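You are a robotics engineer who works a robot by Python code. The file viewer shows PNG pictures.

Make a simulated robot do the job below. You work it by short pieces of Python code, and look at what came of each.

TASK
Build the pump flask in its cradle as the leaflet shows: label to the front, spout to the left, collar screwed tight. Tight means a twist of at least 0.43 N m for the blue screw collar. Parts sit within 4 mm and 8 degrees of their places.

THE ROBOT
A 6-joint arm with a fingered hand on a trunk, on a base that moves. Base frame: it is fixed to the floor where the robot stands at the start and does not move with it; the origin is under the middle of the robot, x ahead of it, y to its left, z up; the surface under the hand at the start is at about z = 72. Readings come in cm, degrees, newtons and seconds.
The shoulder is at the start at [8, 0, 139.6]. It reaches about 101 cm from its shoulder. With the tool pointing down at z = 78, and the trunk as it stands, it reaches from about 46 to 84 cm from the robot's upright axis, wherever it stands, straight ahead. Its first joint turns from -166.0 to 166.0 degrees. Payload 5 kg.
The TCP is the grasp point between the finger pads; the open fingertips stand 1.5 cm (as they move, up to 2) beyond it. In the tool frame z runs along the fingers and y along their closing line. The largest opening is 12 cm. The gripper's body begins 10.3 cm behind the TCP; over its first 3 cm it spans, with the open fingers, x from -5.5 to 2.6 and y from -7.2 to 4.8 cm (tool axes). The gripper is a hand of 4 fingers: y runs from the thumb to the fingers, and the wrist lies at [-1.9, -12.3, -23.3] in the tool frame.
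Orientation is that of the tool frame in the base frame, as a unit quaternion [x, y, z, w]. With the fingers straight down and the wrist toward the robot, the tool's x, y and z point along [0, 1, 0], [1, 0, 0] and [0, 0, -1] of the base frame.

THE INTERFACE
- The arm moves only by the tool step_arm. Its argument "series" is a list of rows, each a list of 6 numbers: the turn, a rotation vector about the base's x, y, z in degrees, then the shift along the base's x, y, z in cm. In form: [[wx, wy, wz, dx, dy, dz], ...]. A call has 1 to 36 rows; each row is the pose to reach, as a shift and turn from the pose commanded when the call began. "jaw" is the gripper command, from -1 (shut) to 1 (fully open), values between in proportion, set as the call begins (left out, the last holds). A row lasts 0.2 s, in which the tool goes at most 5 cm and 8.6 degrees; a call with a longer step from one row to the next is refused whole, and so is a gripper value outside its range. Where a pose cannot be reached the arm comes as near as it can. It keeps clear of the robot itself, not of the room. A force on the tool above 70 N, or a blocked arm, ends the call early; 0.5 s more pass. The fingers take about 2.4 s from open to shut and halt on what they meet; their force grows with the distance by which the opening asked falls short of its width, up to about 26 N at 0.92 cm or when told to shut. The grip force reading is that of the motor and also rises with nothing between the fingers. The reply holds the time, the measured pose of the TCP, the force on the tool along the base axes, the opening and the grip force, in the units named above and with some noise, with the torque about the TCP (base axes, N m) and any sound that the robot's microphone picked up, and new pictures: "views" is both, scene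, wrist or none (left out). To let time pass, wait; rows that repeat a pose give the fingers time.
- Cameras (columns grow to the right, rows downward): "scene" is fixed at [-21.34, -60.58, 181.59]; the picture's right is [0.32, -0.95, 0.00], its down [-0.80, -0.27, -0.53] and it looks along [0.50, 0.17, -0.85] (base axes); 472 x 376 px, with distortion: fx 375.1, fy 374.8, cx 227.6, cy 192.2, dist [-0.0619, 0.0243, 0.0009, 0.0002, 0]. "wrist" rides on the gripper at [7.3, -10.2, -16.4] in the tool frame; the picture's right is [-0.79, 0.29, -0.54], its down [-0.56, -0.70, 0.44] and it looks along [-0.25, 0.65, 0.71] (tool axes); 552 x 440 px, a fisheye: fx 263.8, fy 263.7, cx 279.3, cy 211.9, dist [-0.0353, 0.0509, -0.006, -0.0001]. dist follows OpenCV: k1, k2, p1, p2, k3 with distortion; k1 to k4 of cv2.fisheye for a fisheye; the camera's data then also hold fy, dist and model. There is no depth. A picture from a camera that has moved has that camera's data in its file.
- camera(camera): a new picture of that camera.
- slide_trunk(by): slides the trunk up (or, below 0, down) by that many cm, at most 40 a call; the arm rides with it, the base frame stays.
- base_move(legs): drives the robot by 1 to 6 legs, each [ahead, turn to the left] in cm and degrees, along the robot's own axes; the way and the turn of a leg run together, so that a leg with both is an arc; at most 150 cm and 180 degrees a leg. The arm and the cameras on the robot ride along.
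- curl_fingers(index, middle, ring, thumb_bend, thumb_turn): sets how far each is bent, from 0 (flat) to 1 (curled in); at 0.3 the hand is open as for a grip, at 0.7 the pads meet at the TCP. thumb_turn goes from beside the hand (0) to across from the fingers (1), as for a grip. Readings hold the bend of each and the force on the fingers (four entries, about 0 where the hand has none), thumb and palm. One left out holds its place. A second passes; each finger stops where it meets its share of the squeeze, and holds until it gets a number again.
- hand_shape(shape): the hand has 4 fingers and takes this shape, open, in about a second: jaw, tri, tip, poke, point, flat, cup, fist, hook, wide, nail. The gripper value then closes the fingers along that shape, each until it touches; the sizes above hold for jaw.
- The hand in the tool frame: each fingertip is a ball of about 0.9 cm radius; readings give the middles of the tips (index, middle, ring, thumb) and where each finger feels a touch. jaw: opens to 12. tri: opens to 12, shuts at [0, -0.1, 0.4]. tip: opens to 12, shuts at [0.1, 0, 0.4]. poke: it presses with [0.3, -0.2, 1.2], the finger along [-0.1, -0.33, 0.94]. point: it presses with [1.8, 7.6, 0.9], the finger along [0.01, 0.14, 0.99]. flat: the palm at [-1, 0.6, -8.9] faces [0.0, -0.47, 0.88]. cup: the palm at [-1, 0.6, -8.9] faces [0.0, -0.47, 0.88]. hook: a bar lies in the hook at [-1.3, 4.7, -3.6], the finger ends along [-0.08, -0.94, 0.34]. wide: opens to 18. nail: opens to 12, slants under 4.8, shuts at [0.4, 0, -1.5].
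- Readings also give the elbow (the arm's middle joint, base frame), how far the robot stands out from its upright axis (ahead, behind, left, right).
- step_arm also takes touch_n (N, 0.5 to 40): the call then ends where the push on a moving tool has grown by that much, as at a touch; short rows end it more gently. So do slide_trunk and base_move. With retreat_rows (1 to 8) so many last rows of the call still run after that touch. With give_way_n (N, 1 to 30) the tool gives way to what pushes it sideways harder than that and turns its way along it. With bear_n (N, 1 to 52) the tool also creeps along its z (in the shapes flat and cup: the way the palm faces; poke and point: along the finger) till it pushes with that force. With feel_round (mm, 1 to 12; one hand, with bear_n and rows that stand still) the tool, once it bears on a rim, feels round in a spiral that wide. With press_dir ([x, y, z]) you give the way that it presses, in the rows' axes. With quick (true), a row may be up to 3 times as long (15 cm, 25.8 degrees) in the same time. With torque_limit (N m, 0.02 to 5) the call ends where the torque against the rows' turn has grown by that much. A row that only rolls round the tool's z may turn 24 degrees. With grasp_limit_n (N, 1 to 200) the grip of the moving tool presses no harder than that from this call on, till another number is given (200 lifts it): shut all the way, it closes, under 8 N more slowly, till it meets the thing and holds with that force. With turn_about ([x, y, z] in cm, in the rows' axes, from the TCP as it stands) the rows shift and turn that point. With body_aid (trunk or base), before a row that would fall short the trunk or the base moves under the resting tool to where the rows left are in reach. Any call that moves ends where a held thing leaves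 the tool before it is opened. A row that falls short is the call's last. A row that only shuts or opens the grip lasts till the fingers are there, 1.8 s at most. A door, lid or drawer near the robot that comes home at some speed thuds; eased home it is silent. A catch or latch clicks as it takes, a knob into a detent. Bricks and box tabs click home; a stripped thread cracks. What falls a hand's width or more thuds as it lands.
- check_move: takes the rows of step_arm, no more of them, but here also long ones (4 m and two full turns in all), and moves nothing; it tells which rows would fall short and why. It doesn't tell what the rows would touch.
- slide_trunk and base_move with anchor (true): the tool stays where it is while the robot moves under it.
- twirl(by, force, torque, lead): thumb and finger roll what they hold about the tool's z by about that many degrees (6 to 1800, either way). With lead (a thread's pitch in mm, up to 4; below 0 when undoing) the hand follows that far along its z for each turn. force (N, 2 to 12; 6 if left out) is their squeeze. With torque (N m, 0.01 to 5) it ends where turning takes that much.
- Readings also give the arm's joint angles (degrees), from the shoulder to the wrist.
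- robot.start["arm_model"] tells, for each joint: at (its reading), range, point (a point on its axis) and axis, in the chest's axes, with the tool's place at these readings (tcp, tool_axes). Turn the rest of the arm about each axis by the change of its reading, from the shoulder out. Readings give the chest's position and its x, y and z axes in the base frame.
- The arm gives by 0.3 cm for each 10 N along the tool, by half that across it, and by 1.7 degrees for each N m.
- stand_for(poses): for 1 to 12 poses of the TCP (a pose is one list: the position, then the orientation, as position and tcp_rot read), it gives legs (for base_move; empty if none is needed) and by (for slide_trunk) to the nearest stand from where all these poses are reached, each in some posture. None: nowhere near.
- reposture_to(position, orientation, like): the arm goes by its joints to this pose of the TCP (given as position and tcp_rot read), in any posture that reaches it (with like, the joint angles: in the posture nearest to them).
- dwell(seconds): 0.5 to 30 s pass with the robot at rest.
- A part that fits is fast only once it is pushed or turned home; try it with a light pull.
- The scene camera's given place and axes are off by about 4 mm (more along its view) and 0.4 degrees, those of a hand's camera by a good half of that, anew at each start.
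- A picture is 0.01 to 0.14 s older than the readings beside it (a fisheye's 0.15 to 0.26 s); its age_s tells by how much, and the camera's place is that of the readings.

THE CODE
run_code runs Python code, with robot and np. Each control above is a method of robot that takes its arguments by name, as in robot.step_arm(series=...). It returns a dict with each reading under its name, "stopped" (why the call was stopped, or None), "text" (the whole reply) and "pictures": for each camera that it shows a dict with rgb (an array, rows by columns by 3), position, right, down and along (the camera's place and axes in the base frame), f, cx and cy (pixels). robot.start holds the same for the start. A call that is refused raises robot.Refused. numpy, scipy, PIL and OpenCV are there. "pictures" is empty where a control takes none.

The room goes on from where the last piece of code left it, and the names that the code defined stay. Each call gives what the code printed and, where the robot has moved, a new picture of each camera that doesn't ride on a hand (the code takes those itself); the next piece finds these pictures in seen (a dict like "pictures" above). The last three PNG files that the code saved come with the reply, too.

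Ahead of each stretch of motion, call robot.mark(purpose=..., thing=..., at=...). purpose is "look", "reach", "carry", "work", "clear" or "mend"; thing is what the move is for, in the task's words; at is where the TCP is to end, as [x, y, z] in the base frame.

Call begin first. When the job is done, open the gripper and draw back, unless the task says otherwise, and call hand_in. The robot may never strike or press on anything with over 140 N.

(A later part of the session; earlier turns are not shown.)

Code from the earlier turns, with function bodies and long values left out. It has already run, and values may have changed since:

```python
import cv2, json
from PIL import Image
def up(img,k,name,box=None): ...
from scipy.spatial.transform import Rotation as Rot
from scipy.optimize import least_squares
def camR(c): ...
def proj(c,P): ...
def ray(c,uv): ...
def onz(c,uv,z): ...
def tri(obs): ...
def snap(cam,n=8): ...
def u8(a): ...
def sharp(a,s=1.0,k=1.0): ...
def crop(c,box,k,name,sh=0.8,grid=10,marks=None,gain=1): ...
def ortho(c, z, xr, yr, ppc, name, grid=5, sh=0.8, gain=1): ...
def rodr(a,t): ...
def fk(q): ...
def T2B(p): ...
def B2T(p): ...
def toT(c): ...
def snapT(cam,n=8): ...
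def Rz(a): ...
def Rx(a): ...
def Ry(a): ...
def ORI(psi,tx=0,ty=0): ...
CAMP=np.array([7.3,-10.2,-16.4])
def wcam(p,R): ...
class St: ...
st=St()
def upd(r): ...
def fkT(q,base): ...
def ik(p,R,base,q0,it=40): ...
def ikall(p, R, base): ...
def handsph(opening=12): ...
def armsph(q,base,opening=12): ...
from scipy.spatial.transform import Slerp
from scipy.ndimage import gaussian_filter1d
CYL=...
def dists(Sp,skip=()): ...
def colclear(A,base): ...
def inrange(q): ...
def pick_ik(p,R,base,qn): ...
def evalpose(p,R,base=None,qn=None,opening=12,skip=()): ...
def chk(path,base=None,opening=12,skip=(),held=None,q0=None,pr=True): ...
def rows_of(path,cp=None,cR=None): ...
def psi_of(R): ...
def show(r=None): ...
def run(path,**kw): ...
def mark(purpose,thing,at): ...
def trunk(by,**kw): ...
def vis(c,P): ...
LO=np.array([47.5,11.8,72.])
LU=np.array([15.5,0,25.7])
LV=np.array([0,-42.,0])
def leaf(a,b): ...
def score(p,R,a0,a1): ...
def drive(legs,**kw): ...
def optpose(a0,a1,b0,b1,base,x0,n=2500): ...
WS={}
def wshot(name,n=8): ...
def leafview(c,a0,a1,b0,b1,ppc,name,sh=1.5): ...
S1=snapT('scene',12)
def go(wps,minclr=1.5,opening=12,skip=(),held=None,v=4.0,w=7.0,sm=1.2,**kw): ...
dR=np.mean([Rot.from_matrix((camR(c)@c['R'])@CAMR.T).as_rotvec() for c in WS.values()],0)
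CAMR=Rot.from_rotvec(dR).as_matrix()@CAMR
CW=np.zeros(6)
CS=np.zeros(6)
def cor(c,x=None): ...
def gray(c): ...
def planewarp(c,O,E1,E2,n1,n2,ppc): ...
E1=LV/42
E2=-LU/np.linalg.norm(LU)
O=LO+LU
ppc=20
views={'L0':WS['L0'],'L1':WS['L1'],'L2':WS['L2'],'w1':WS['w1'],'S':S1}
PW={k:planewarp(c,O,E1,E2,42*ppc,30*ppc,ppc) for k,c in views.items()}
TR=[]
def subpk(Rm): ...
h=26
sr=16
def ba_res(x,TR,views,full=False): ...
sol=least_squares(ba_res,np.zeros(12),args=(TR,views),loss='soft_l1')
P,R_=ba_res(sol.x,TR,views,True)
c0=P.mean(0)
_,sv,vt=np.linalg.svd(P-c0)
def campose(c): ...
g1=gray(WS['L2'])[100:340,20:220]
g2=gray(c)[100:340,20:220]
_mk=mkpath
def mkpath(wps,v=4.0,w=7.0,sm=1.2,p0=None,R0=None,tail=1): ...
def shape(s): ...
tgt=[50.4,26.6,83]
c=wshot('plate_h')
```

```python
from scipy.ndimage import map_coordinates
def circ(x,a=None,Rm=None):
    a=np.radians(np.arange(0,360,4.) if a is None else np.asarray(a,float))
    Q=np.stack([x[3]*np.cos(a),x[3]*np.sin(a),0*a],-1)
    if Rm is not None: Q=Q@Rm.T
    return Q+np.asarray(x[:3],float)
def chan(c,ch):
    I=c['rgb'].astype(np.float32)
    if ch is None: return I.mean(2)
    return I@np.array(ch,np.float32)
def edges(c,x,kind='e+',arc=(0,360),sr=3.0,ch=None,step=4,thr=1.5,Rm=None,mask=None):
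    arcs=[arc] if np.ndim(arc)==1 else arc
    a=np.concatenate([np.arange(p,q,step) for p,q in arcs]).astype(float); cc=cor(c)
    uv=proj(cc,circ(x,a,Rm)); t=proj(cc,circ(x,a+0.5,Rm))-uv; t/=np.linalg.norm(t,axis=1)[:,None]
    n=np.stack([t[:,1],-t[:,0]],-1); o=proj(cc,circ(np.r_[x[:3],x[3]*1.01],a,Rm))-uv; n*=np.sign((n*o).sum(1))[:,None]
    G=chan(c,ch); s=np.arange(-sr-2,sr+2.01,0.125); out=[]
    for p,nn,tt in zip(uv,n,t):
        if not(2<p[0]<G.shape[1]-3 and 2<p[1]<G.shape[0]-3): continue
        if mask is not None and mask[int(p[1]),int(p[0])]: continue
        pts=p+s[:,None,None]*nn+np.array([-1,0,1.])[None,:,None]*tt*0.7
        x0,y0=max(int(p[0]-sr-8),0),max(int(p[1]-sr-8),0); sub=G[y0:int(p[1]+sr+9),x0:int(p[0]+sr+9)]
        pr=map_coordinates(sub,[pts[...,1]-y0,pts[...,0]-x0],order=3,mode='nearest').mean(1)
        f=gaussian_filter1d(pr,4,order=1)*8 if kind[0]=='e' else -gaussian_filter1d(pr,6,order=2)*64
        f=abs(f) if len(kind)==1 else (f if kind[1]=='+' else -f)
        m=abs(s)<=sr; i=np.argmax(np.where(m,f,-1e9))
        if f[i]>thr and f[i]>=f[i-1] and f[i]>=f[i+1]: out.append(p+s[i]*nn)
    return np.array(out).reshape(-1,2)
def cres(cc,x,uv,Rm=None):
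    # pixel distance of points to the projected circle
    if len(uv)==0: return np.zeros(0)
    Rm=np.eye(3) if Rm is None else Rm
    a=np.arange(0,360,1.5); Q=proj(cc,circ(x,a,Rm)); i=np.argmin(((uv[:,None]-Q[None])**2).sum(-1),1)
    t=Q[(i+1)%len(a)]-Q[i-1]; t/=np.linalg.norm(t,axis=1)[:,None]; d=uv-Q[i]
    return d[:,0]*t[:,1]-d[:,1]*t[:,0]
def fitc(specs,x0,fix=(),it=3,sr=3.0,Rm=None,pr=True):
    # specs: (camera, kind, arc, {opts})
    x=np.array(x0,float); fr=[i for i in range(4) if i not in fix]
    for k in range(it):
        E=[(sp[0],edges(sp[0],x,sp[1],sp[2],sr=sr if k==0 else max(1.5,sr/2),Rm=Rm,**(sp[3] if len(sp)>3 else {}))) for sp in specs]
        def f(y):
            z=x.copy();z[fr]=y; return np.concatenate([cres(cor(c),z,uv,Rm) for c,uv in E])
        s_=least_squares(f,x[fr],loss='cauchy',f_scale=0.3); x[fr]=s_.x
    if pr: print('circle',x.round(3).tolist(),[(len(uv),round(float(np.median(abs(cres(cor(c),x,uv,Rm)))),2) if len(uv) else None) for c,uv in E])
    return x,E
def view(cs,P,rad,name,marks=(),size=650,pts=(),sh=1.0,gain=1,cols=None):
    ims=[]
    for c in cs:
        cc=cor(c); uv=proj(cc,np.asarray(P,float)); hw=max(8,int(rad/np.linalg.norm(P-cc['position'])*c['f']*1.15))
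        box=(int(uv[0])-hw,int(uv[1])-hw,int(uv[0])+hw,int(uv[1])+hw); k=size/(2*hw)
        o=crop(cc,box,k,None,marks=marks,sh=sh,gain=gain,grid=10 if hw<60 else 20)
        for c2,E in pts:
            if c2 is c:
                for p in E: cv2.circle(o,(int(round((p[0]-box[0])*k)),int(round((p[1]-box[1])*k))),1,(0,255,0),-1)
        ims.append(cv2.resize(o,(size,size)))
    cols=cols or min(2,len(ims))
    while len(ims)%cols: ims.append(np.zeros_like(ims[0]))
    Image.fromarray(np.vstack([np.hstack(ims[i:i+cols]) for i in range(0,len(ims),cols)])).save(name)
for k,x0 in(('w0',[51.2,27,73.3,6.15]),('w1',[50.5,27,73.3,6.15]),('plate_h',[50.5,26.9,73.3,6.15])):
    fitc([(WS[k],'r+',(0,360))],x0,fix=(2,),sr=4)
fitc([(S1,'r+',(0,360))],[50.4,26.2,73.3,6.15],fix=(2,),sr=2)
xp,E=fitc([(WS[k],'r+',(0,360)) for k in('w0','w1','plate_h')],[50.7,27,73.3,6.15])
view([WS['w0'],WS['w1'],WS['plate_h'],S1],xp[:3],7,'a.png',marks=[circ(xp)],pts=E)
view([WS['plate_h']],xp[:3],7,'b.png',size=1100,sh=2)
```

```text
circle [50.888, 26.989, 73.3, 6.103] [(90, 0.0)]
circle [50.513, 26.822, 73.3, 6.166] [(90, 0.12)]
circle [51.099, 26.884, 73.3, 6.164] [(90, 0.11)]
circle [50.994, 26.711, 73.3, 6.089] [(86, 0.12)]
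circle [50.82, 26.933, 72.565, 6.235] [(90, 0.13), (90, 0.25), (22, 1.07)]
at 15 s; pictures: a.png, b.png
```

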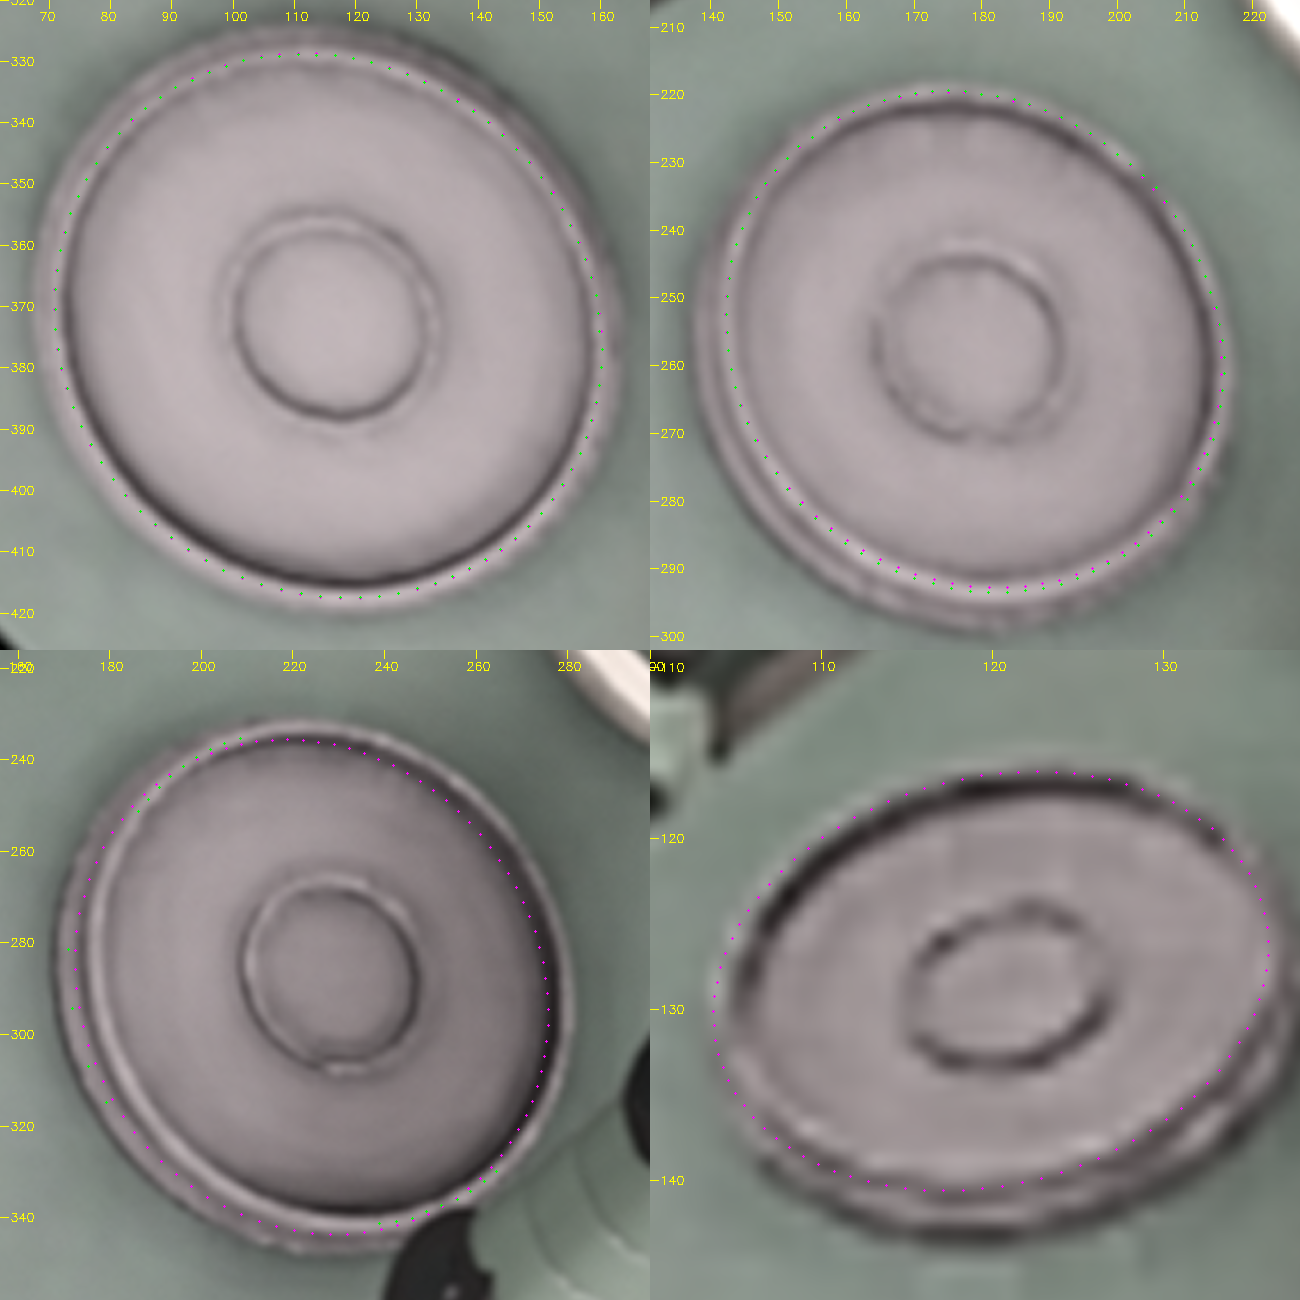

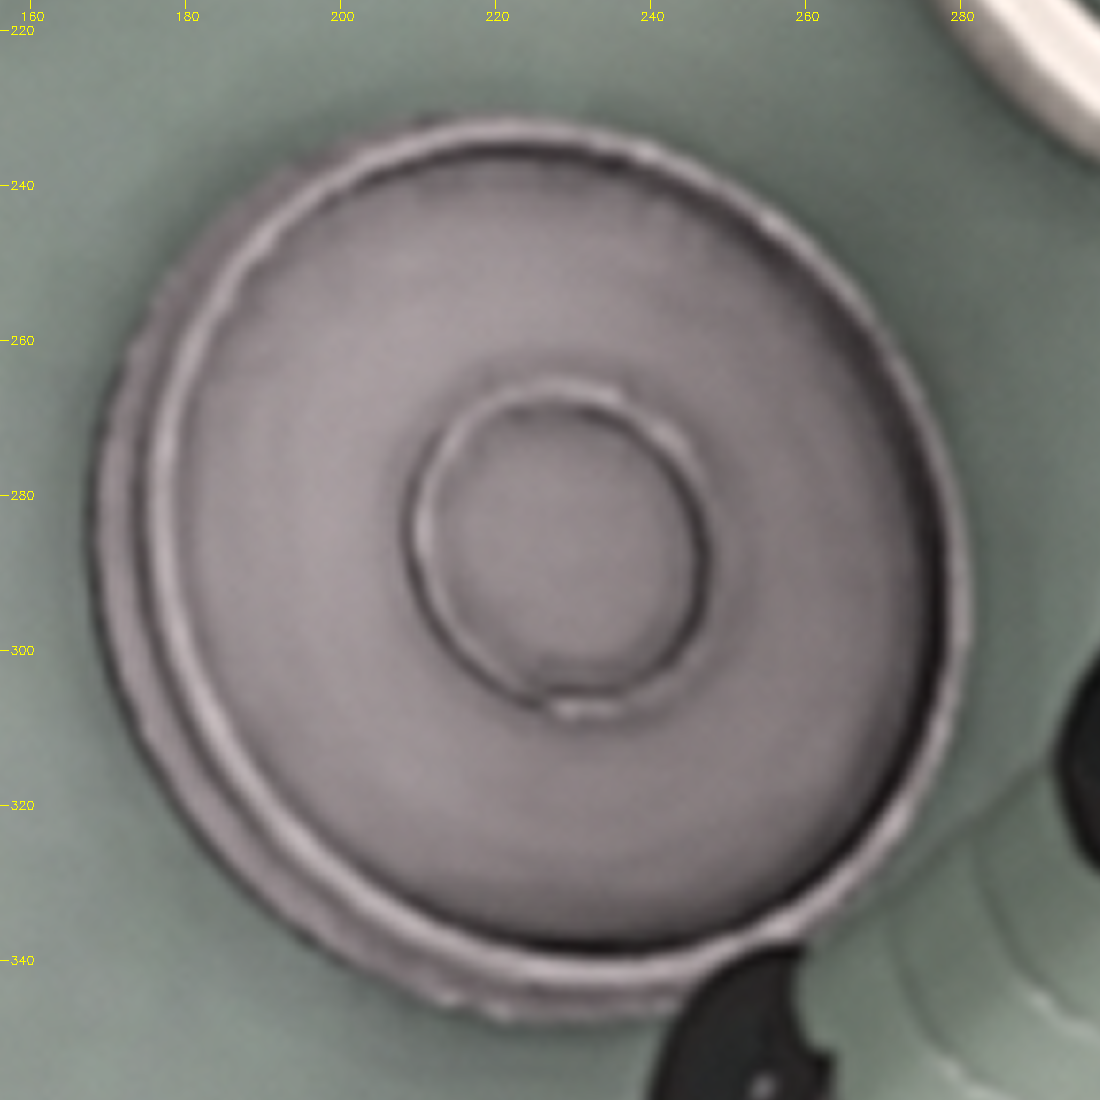

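```python
def true_pose():
    c=toT(robot.camera(camera='wrist')['pictures']['wrist']); return campose(c)
def meas():
    p,R=true_pose(); return 0.5*(p+st.p),Rot.from_matrix([R,st.R]).mean().as_matrix()
def line(p1,R1=None,step=0.5,tail=0):
    R1=st.cR if R1 is None else R1; p1=np.array(p1,float)
    n=max(1,int(np.ceil(max(np.linalg.norm(p1-st.cp)/step,np.degrees(Rot.from_matrix(R1@st.cR.T).magnitude())/5))))
    sl=Slerp([0,1],Rot.from_matrix([st.cR,R1]))
    P=[(st.cp+(p1-st.cp)*t,sl(t).as_matrix()) for t in np.arange(1,n+1)/n]
    return P+[P[-1]]*tail
def tips(): 
    T=np.array(st.r['fingertips']); print('tips tool',T.tolist()); p,R=meas(); print('tips world',(T@R.T+p).round(2).tolist()); return T@R.T+p
print(meas()[0]-st.cp)
R=ORI(20); g=np.array([50.93,26.9,0])-R@np.array([-0.5,0,0])-np.r_[(meas()[0]-st.cp)[:2],0]
mark('reach','base plate',[g[0],g[1],73])
run(mkpath([([g[0],g[1],74.3],R)],v=2.5,tail=0),jaw=0.68); tips()
c=wshot('plate_g'); 
r=run(line([g[0],g[1],71.8],R,step=0.25),touch_n=2); tips()
c=wshot('plate_t'); crop(c,(130,100,430,440),3.5,'a.png',grid=20)
```

```text
[ 0.11  0.06 -0.21]
t16.5 p [50.83 27.23 74.13] psi 20.4 z [-0.004, -0.003, -1.0] F [-0.41 -0.34  0.  ] M [ 0.    0.   -0.05] w 15.08 g 0.1 ff [0.1, 0.0, 0.0, 0.0, 0.0, 0.0] stop: None | {}
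tips tool [[0.81, 8.48, -0.58], [-1.4, 8.53, -0.48], [-3.7, 8.5, -0.93], [0.0, -8.56, -0.71]]
tips world [[58.53, 30.95, 74.66], [59.35, 28.9, 74.56], [60.12, 26.74, 75.02], [42.84, 24.26, 74.86]]
t18.7 p [50.72 27.39 72.49] psi 20.3 z [0.001, -0.003, -1.0] F [1.05 0.97 0.7 ] M [-0.   -0.05 -0.02] w 15.08 g 0.0 ff [0.0, 0.7, 0.1, 0.1, 0.1, 0.0] stop: stopped in row 8: the force on the tool changed by as much as was asked; the commanded pose now lies on the row's line, as far along as the tool got | {}
tips tool [[0.81, 8.48, -0.58], [-1.4, 8.53, -0.48], [-3.7, 8.5, -0.93], [0.0, -8.56, -0.71]]
tips world [[58.47, 31.14, 73.03], [59.28, 29.08, 72.94], [60.05, 26.91, 73.39], [42.77, 24.47, 73.17]]
at 19 s; pictures: scene, a.png
```

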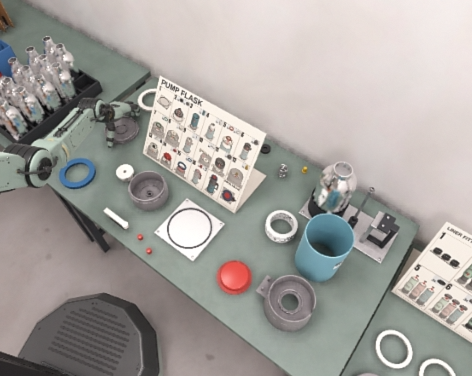

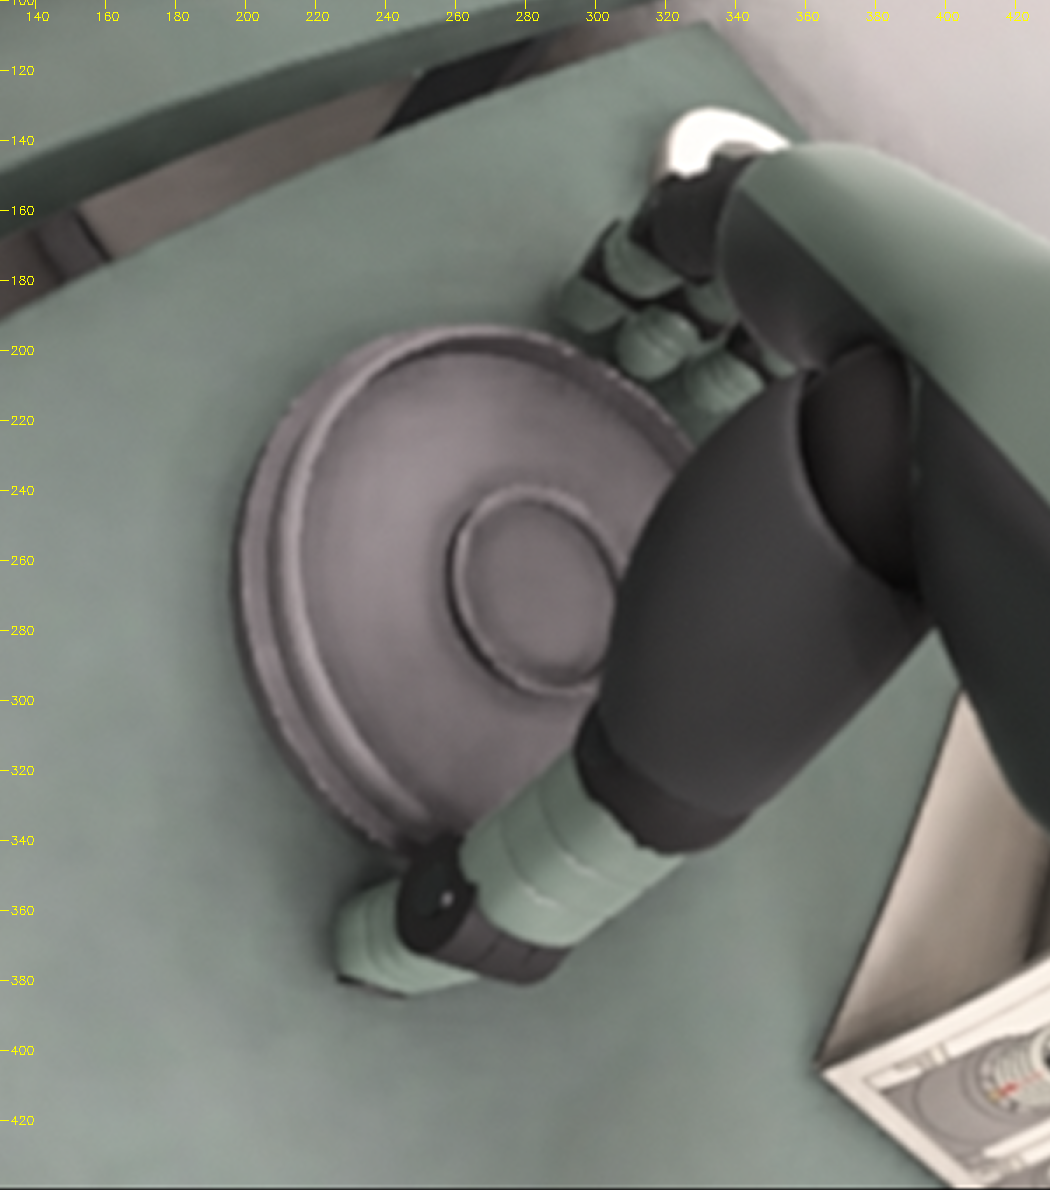

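```python
def rel(d,R=None): return (st.cp+np.array(d,float), st.cR if R is None else R)
run([rel([0,0,0.7]),rel([0,0,0.9])]+[rel([0,0,0.9])]*4,jaw=-1,grasp_limit_n=12); tips(); print(st.r['text'])
c=wshot('plate_c'); crop(c,(130,100,430,440),3.5,'a.png',grid=20)
```

```text
t20.4 p [50.87 27.4  73.4 ] psi 20.3 z [-0.004, -0.0, -1.0] F [1.02 1.38 2.4 ] M [-0.04  0.06  0.  ] w 12.66 g 4.8 ff [3.4, 1.4, 0.2, 0.0, 4.1, 0.0] stop: None | {}
tips tool [[0.79, 7.02, 0.27], [-1.46, 7.13, 0.38], [-3.47, 6.53, -0.04], [-0.09, -7.51, -0.18]]
tips world [[57.17, 30.56, 73.05], [58.06, 28.48, 72.94], [58.19, 26.39, 73.36], [43.85, 24.69, 73.56]]
clock: 20.4
position: [56.85, 10.34, 73.4]
tcp_rot: [0.693, 0.721, -0.001, -0.002]
ft_force: [1.4, 1.0, 2.4]
mean force: [0.23, -0.22, 1.09]
ft_torque: [-0.02, 0.07, 0.0]
gripper_width: 12.66
gripper_force: 4.8
shape: wide
bend: [0.29, 0.29, 0.33, 0.37, 0.97]
finger forces: [3.4, 1.4, 0.2, 0.0, 4.1, 0.0]
fingertips: [[0.79, 7.02, 0.27], [-1.46, 7.13, 0.38], [-3.47, 6.53, -0.04], [-0.09, -7.51, -0.18]]
touch: [[0.66, 6.3, 0.32], [-1.42, 6.34, 0.44], -, [0.0, -6.94, 0.48]]
joint angles: [-7.8, 34.0, 0.0, 43.4, -5.0, -40.9, 8.2]
elbow: [12.92, 3.73, 108.23]
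joints allow a turn about the tool's z of: [40.0, -30.0]
trunk travel left (down, up): [-67.5, 16.5]
robot x, y, heading: [-21.09, -0.22, 0.3]
stands out: [87.3, 29.6, 33.8, 33.8]
chest position: [-21.04, -0.07, 139.52]
chest axes: [[1.0, 0.0, 0.0002], [0.0, 1.0, 0.0], [-0.0002, 0.0, 1.0]]
at 20 s; pictures: scene, a.png
```

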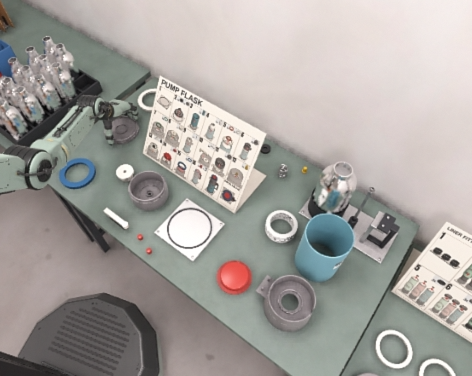

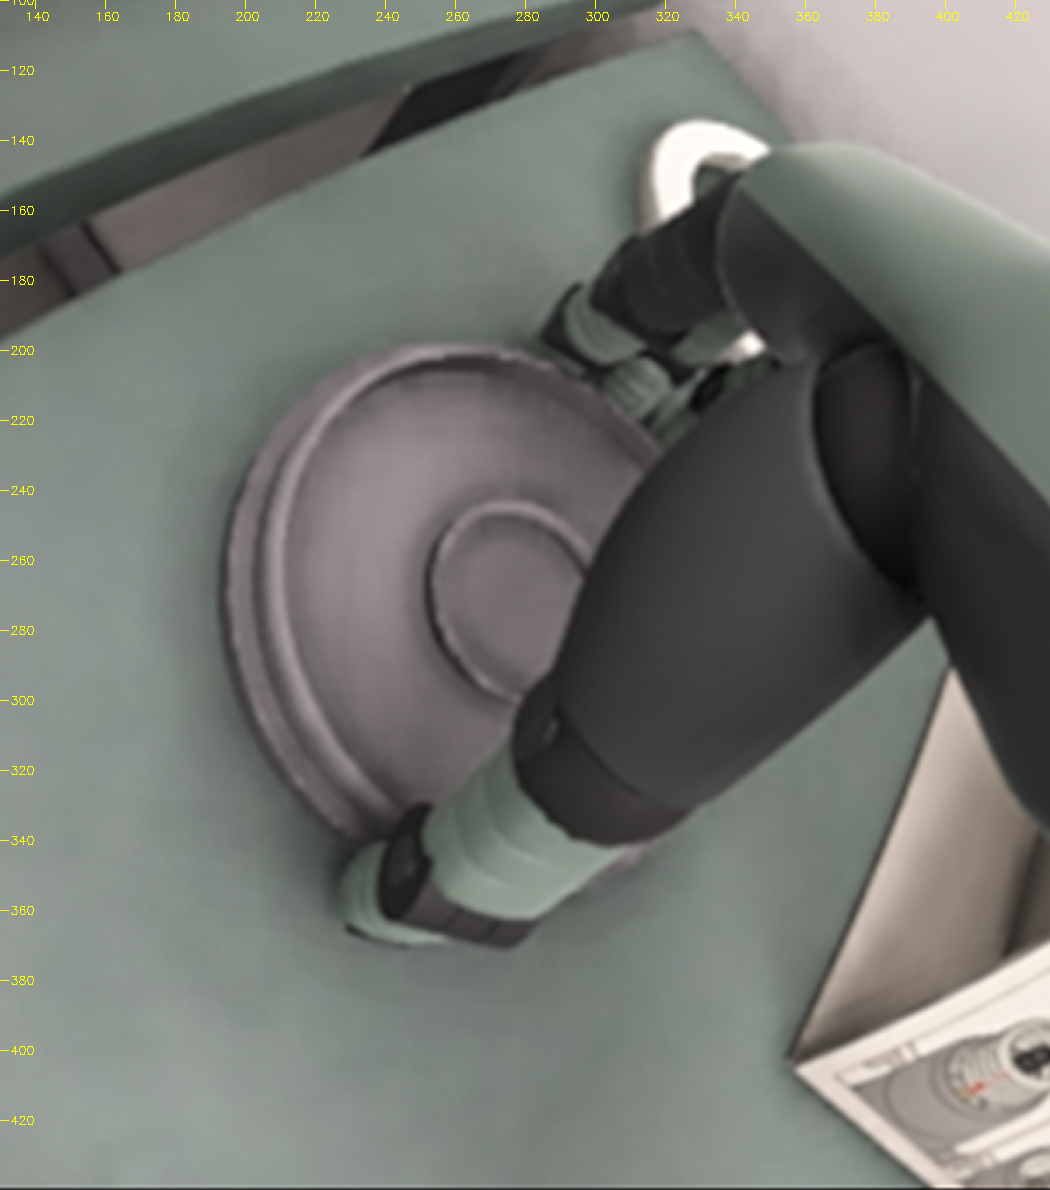

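```python
mark('carry','base plate',[34.6,-21.5,74])
run([rel([0,0,z]) for z in(0.2,0.5,1.0,1.6,2.3,3,3.4,3.5,3.5)]); tips(); print(st.r['touch'])
c=wshot('plate_l'); crop(c,(130,100,430,440),3.5,'a.png',grid=20)
```

```text
t22.8 p [50.79 27.18 76.85] psi 20.3 z [-0.004, -0.0, -1.0] F [0.   0.63 0.  ] M [-0.01 -0.   -0.02] w 10.11 g 0.0 ff [0.1, 0.0, 0.0, 0.0, 0.0, 0.0] stop: stopped in row 9: the held thing left the tool; the commanded pose is now the measured one | {}
tips tool [[0.77, 6.05, 0.49], [-1.47, 5.63, 0.51], [-3.48, 5.56, -0.04], [-0.02, -5.82, 0.38]]
tips world [[56.18, 30.04, 76.35], [56.57, 27.79, 76.33], [57.2, 25.88, 76.88], [45.32, 25.18, 76.5]]
Traceback (most recent call last):
  File "code18", line 3, in <module>
    run([rel([0,0,z]) for z in(0.2,0.5,1.0,1.6,2.3,3,3.4,3.5,3.5)]); tips(); print(st.r['touch'])
                                                                                   ~~~~^^^^^^^^^
KeyError: 'touch'
at 23 s; pictures: scene
```

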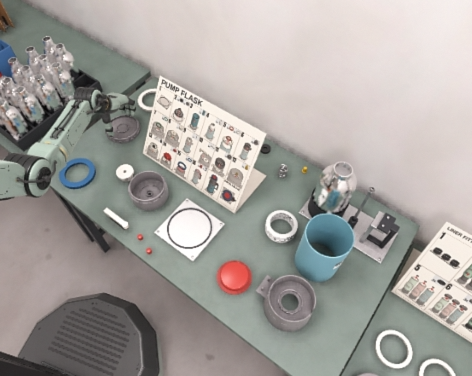

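```python
print(st.r['text'])
c=wshot('plate_l'); s=snapT('scene',8)
xp2,E=fitc([(c,'r+',(-10,200))],[50.9,26.9,73.7,6.06],fix=(2,3),sr=6)
fitc([(WS['plate_g'],'r+',(-10,200))],[50.9,26.9,73.7,6.06],fix=(2,3),sr=4)
fitc([(WS['plate_t'],'r+',(-10,200))],[50.9,26.9,73.7,6.06],fix=(2,3),sr=4)
fitc([(WS['plate_c'],'r+',(-10,200))],[50.9,26.9,73.7,6.06],fix=(2,3),sr=4)
m=[circ([50.93,26.9,z,6.6],np.arange(60,220,3)) for z in(72,73)]
view([c,WS['plate_t']],xp2[:3],8,'a.png',marks=[circ(xp2)],pts=E,size=750)
view([WS['plate_t']],[48,31,73],4,'b.png',marks=m,size=1000,sh=2)
```

```text
clock: 22.8
position: [56.7, 10.16, 76.85]
tcp_rot: [0.693, 0.721, -0.001, -0.002]
ft_force: [0.2, 0.6, 0.0]
ft_torque: [-0.01, 0.0, -0.02]
gripper_width: 10.11
gripper_force: 0.0
shape: wide
bend: [0.36, 0.38, 0.4, 0.36, 0.98]
finger forces: [0.1, 0.0, 0.0, 0.0, 0.0, 0.0]
fingertips: [[0.77, 6.05, 0.49], [-1.47, 5.63, 0.51], [-3.48, 5.56, -0.04], [-0.02, -5.82, 0.38]]
joint angles: [-7.7, 31.4, 0.0, 54.1, -4.3, -48.8, 7.1]
elbow: [11.26, 3.36, 106.93]
joints allow a turn about the tool's z of: [50.0, -50.0]
trunk travel left (down, up): [-67.5, 16.5]
robot x, y, heading: [-21.09, -0.22, 0.3]
stands out: [86.6, 29.6, 33.8, 33.8]
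chest position: [-21.01, -0.07, 139.52]
chest axes: [[1.0, 0.0, 0.0], [0.0, 1.0, 0.0], [0.0, 0.0, 1.0]]
stopped in row 9: the held thing left the tool; the commanded pose is now the measured one
circle [50.754, 27.161, 73.7, 6.06] [(41, 0.37)]
circle [50.883, 26.757, 73.7, 6.06] [(52, 0.14)]
circle [50.944, 26.929, 73.7, 6.06] [(50, 0.14)]
circle [50.885, 26.795, 73.7, 6.06] [(47, 0.12)]
at 25 s; pictures: a.png, b.png
```

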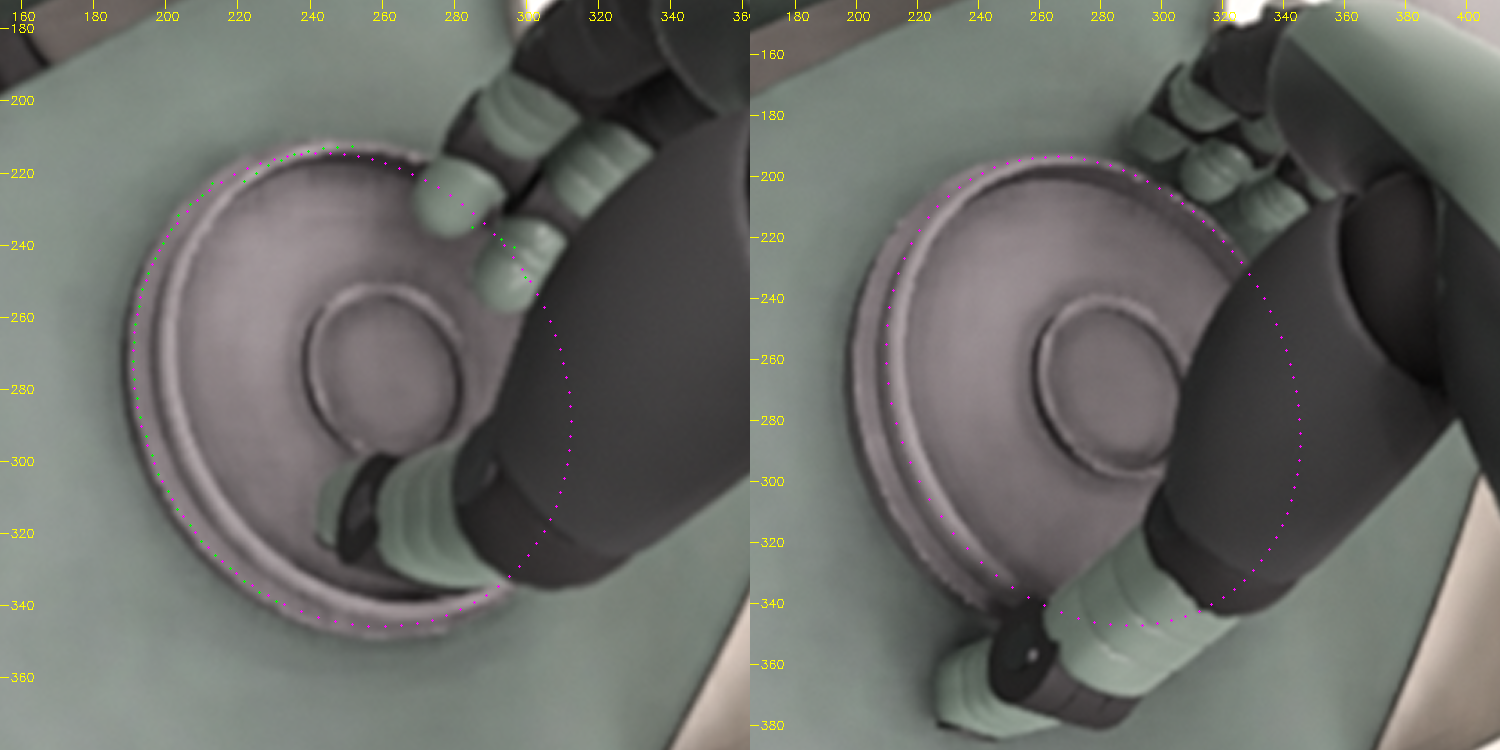

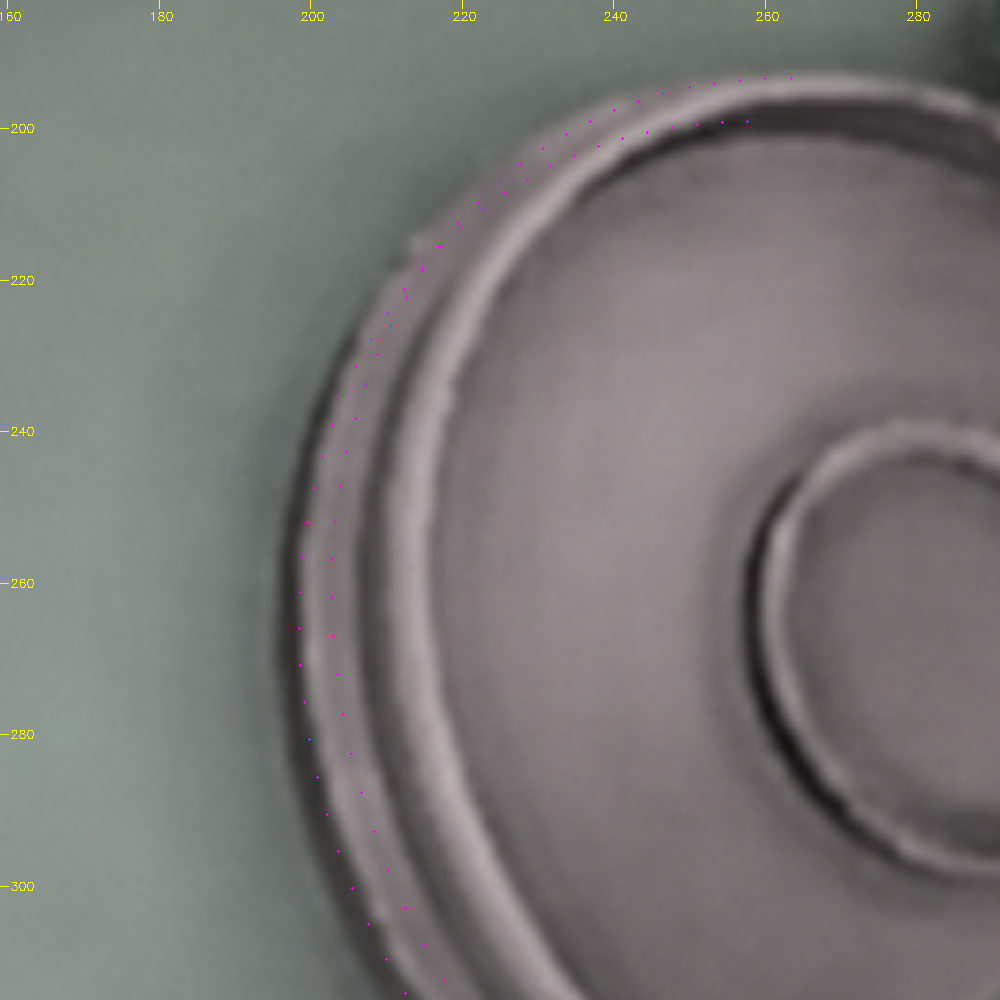

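```python
xp2,E=fitc([(WS['plate_l'],'r+',(-10,300))],[51.1,26.6,73.7,6.06],fix=(2,3),sr=3)
fitc([(WS['plate_t'],'e-',(30,170))],[50.93,26.9,72.7,6.8],fix=(0,1),sr=2)
view([WS['plate_l']],xp2[:3],8,'a.png',marks=[circ(xp2)],pts=E,size=750)
R=ORI(20,-2); off=meas()[0]-st.cp; print(off)
g=np.r_[xp2[:2],0]-ORI(20)@np.array([-0.5,-0.1,0]); g[2]=73.05
mark('mend','base plate',g)
run([rel([0,0,0],R)]*2,jaw=0.68); print(st.r['gripper_width'])
```

```text
circle [50.846, 26.56, 73.7, 6.06] [(34, 0.6)]
circle [50.93, 26.9, 72.712, 6.787] [(27, 0.19)]
[-0.01  0.04  0.01]
t26.9 p [50.75 27.23 76.85] psi 20.4 z [0.027, 0.009, -1.0] F [ 0.63 -0.32  0.4 ] M [0.   0.02 0.  ] w 4.13 g 0.2 ff [0.0, 0.0, 0.0, 0.0, 0.1, 0.0] stop: None | {}
4.13
at 27 s; pictures: scene, a.png
```

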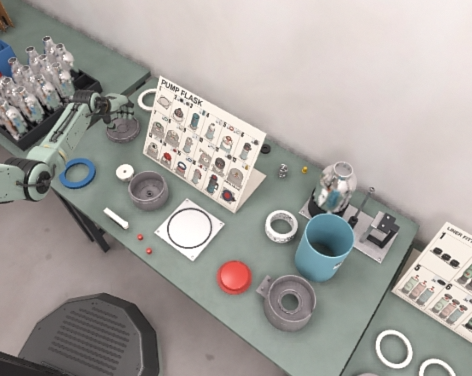

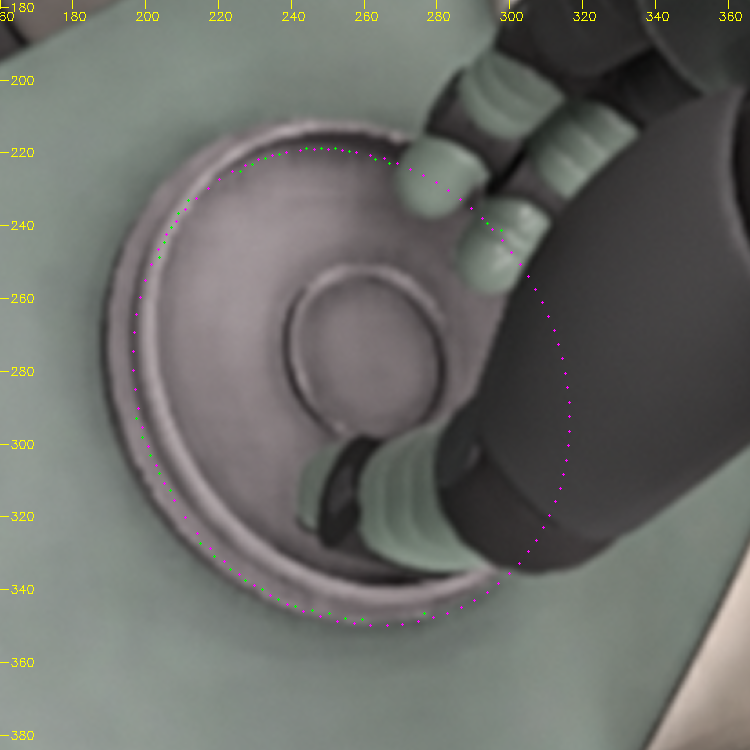

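```python
def coarse(specs,x0,rng_=1.5,stp=0.08,Rm=None):
    x0=np.array(x0,float); d=np.arange(-rng_,rng_+1e-6,stp); DU,DV=[m.ravel() for m in np.meshgrid(d,d)]; tot=np.zeros(len(DU))
    for sp in specs:
        c,kind,arc=sp[:3]; op=sp[3] if len(sp)>3 else {}; cc=cor(c); G=cv2.GaussianBlur(chan(c,op.get('ch')),(0,0),0.6)
        arcs=[arc] if np.ndim(arc)==1 else arc; a=np.concatenate([np.arange(p,q,6.) for p,q in arcs])
        uv=proj(cc,circ(x0,a,Rm)); t=proj(cc,circ(x0,a+0.5,Rm))-uv; t/=np.linalg.norm(t,axis=1)[:,None]
        n=np.stack([t[:,1],-t[:,0]],-1); o=proj(cc,circ(np.r_[x0[:3],x0[3]*1.01],a,Rm))-uv; n*=np.sign((n*o).sum(1))[:,None]
        P=circ(x0,a,Rm)[None]+np.stack([DU,DV,0*DU],-1)[:,None]; U=proj(cc,P)
        g=lambda s:map_coordinates(G,[U[...,1]+s*n[:,1],U[...,0]+s*n[:,0]],order=1,mode='nearest')
        f=(g(1.2)-g(-1.2)) if kind[0]=='e' else g(0)-np.maximum(g(2.2),g(-2.2)) if kind[1]=='+' else g(0)-np.minimum(g(2.2),g(-2.2))
        f=abs(f) if len(kind)==1 else (f if kind[1]=='+' else -f)
        tot+=np.tanh(f/15).mean(1)
    i=tot.argmax(); x0[0]+=DU[i]; x0[1]+=DV[i]; return x0
def findc(specs,x0,fix=(2,3),rng_=1.5,Rm=None,pr=True):
    return fitc(specs,coarse(specs,x0,rng_,Rm=Rm),fix=fix,sr=2,Rm=Rm,pr=pr)
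def settle(n=1):
    return upd(robot.dwell(seconds=0.5*n))
c=wshot('plate_l2')
xp2,E=findc([(WS['plate_l'],'r+',(20,260))],[51.1,26.6,73.7,6.06])
xp3,E3=findc([(c,'r+',(20,260))],[51.1,26.6,73.7,6.06])
view([WS['plate_l'],c],xp2[:3],8,'a.png',marks=[circ(xp2)],pts=E+E3,size=700)
```

```text
circle [51.625, 26.852, 73.7, 6.06] [(54, 0.12)]
circle [51.819, 26.821, 73.7, 6.06] [(50, 0.14)]
at 28 s; pictures: a.png
```

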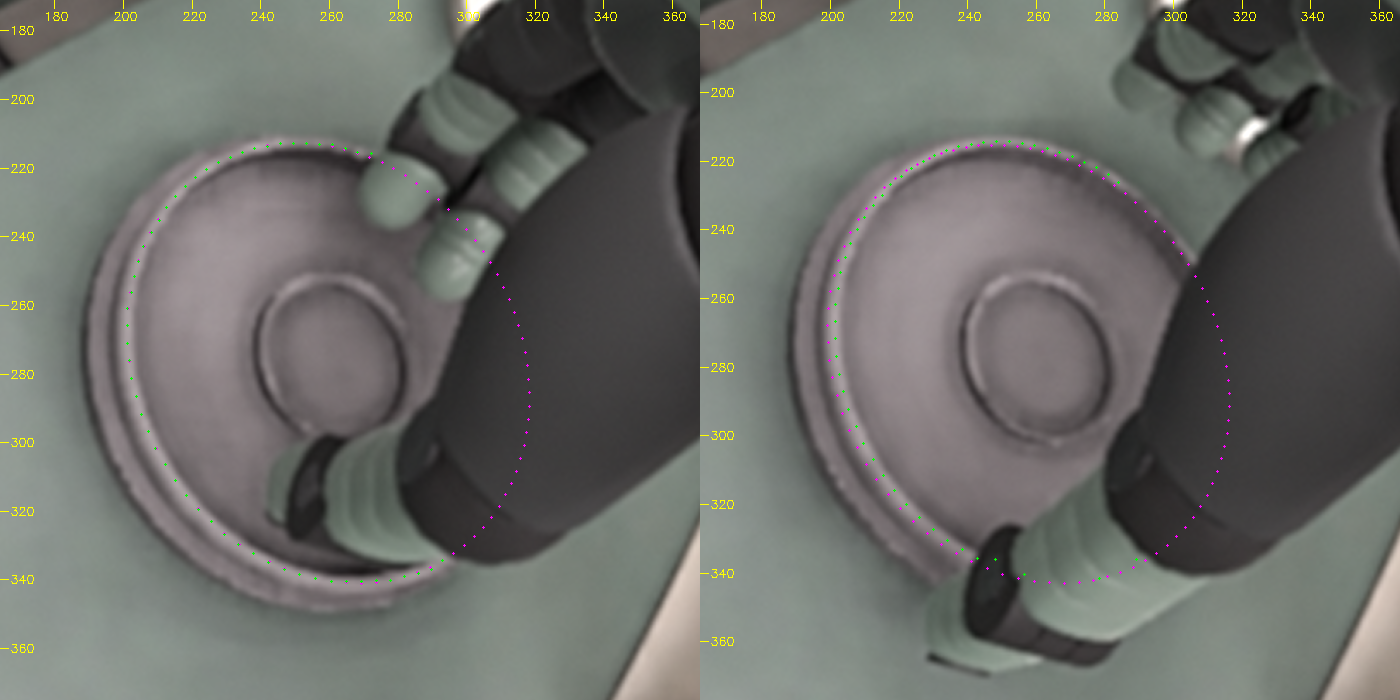

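```python
R=ORI(20,-2); off=meas()[0]-st.cp; print(off)
g=np.array([51.72,26.84,0])-ORI(20)@np.array([-0.5,-0.1,0]); g[2]=73.08
mark('mend','base plate',g)
run(mkpath([(g+[0,0,2],R),(g,R)],v=1.5,sm=0.8)); T=tips()
run([rel([0,0,0])]*8,jaw=-1,grasp_limit_n=14); tips(); print(st.r.get('touch'),st.r.get('mean force'))
```

```text
[0.03 0.05 0.06]
t30.0 p [51.74 27.37 73.01] psi 19.8 z [0.032, 0.015, -0.999] F [ 0.22  0.28 -0.9 ] M [-0.05  0.05 -0.03] w 15.06 g 0.0 ff [0.0, 0.1, 0.0, 0.0, 0.0, 0.0] stop: None | {}
tips tool [[0.84, 8.4, -0.59], [-1.42, 8.47, -0.56], [-3.62, 8.44, -0.9], [0.1, -8.58, -0.74]]
tips world [[59.28, 30.96, 73.98], [60.11, 28.86, 73.94], [60.82, 26.77, 74.27], [43.56, 24.5, 73.51]]
t32.9 p [51.54 27.28 73.17] psi 19.8 z [0.029, 0.013, -1.0] F [0.48 0.47 2.1 ] M [-0.08  0.13 -0.03] w 12.62 g 14.4 ff [8.7, 6.4, 1.9, 0.0, 17.0, 0.0] stop: None | {}
tips tool [[0.78, 7.1, 0.28], [-1.35, 7.27, 0.31], [-3.62, 6.54, 0.09], [-0.09, -7.41, -0.01]]
tips world [[57.94, 30.5, 73.11], [58.82, 28.55, 73.07], [58.9, 26.17, 73.26], [44.58, 24.77, 72.94]]
[[0.7, 6.48, 0.37], [-1.36, 6.55, 0.43], [-3.27, 6.06, 0.47], [-0.03, -6.67, 0.08]] [-0.18, -0.15, 1.43]
at 33 s; pictures: scene
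```

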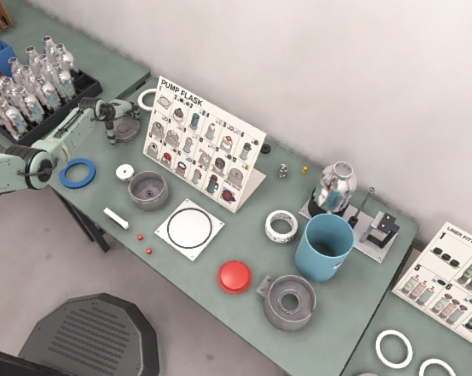

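```python
def disc(cx,cy,z,r,rad=0.8,n=12): return [[cx+(r-rad)*np.cos(a),cy+(r-rad)*np.sin(a),z,rad] for a in np.arange(n)*2*np.pi/n]
CYL.pop('plate',None)
wshot('plate_c2')
R=ORI(-12,-2); tgt=np.array([34.6,-21.5,78.5])-ORI(-12)@np.array([-0.55,0,0])
mark('carry','base plate',tgt)
go([(st.cp+[0,0,2.5],st.cR,1.0),(st.cp+[-3,-1,9],st.cR,2.5),([38,10,86],ORI(8,-2)),([34.8,-17,85],R),(tgt,R,2.5)],minclr=-0.3,opening=13,held=disc(-0.5,0,0.4,6.6),v=3.5)
tips(); print(st.r.get('touch'))
c=wshot('plate_cr'); S2=snapT('scene',8); crop(c,(100,120,460,440),3.5,'a.png',grid=20)
```

```text
rows 27 bad [] col 5.9 maxdq 7.4 qend [ 44.  -1.   0. 101.   9. -63. -15.] 
   [(('hand', 'table'), (-0.2, 0)), (('held', 'table'), (-0.2, 0)), (('held', 'head'), (3.3, 20)), (('hand', 'leaflet'), (3.7, 10)), (('hand', 'head'), (4.0, 17))]
t38.4 p [ 34.83 -20.94  78.59] psi -11.8 z [0.03, -0.011, -0.999] F [-0.83 -0.69 -0.6 ] M [ 0.02 -0.   -0.01] w 12.68 g 14.2 ff [8.7, 5.7, 1.6, 0.0, 16.6, 0.1] stop: None | {}
tips tool [[0.84, 7.04, 0.29], [-1.41, 7.11, 0.35], [-3.58, 6.47, 0.11], [0.0, -7.5, -0.12]]
tips world [[41.84, -21.55, 78.54], [41.45, -23.77, 78.5], [40.37, -25.76, 78.72], [27.44, -19.37, 78.47]]
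[[0.67, 6.43, 0.43], [-1.42, 6.5, 0.49], [-3.26, 5.95, 0.6], [0.04, -6.85, 0.05]]
at 38 s; pictures: scene, a.png
```

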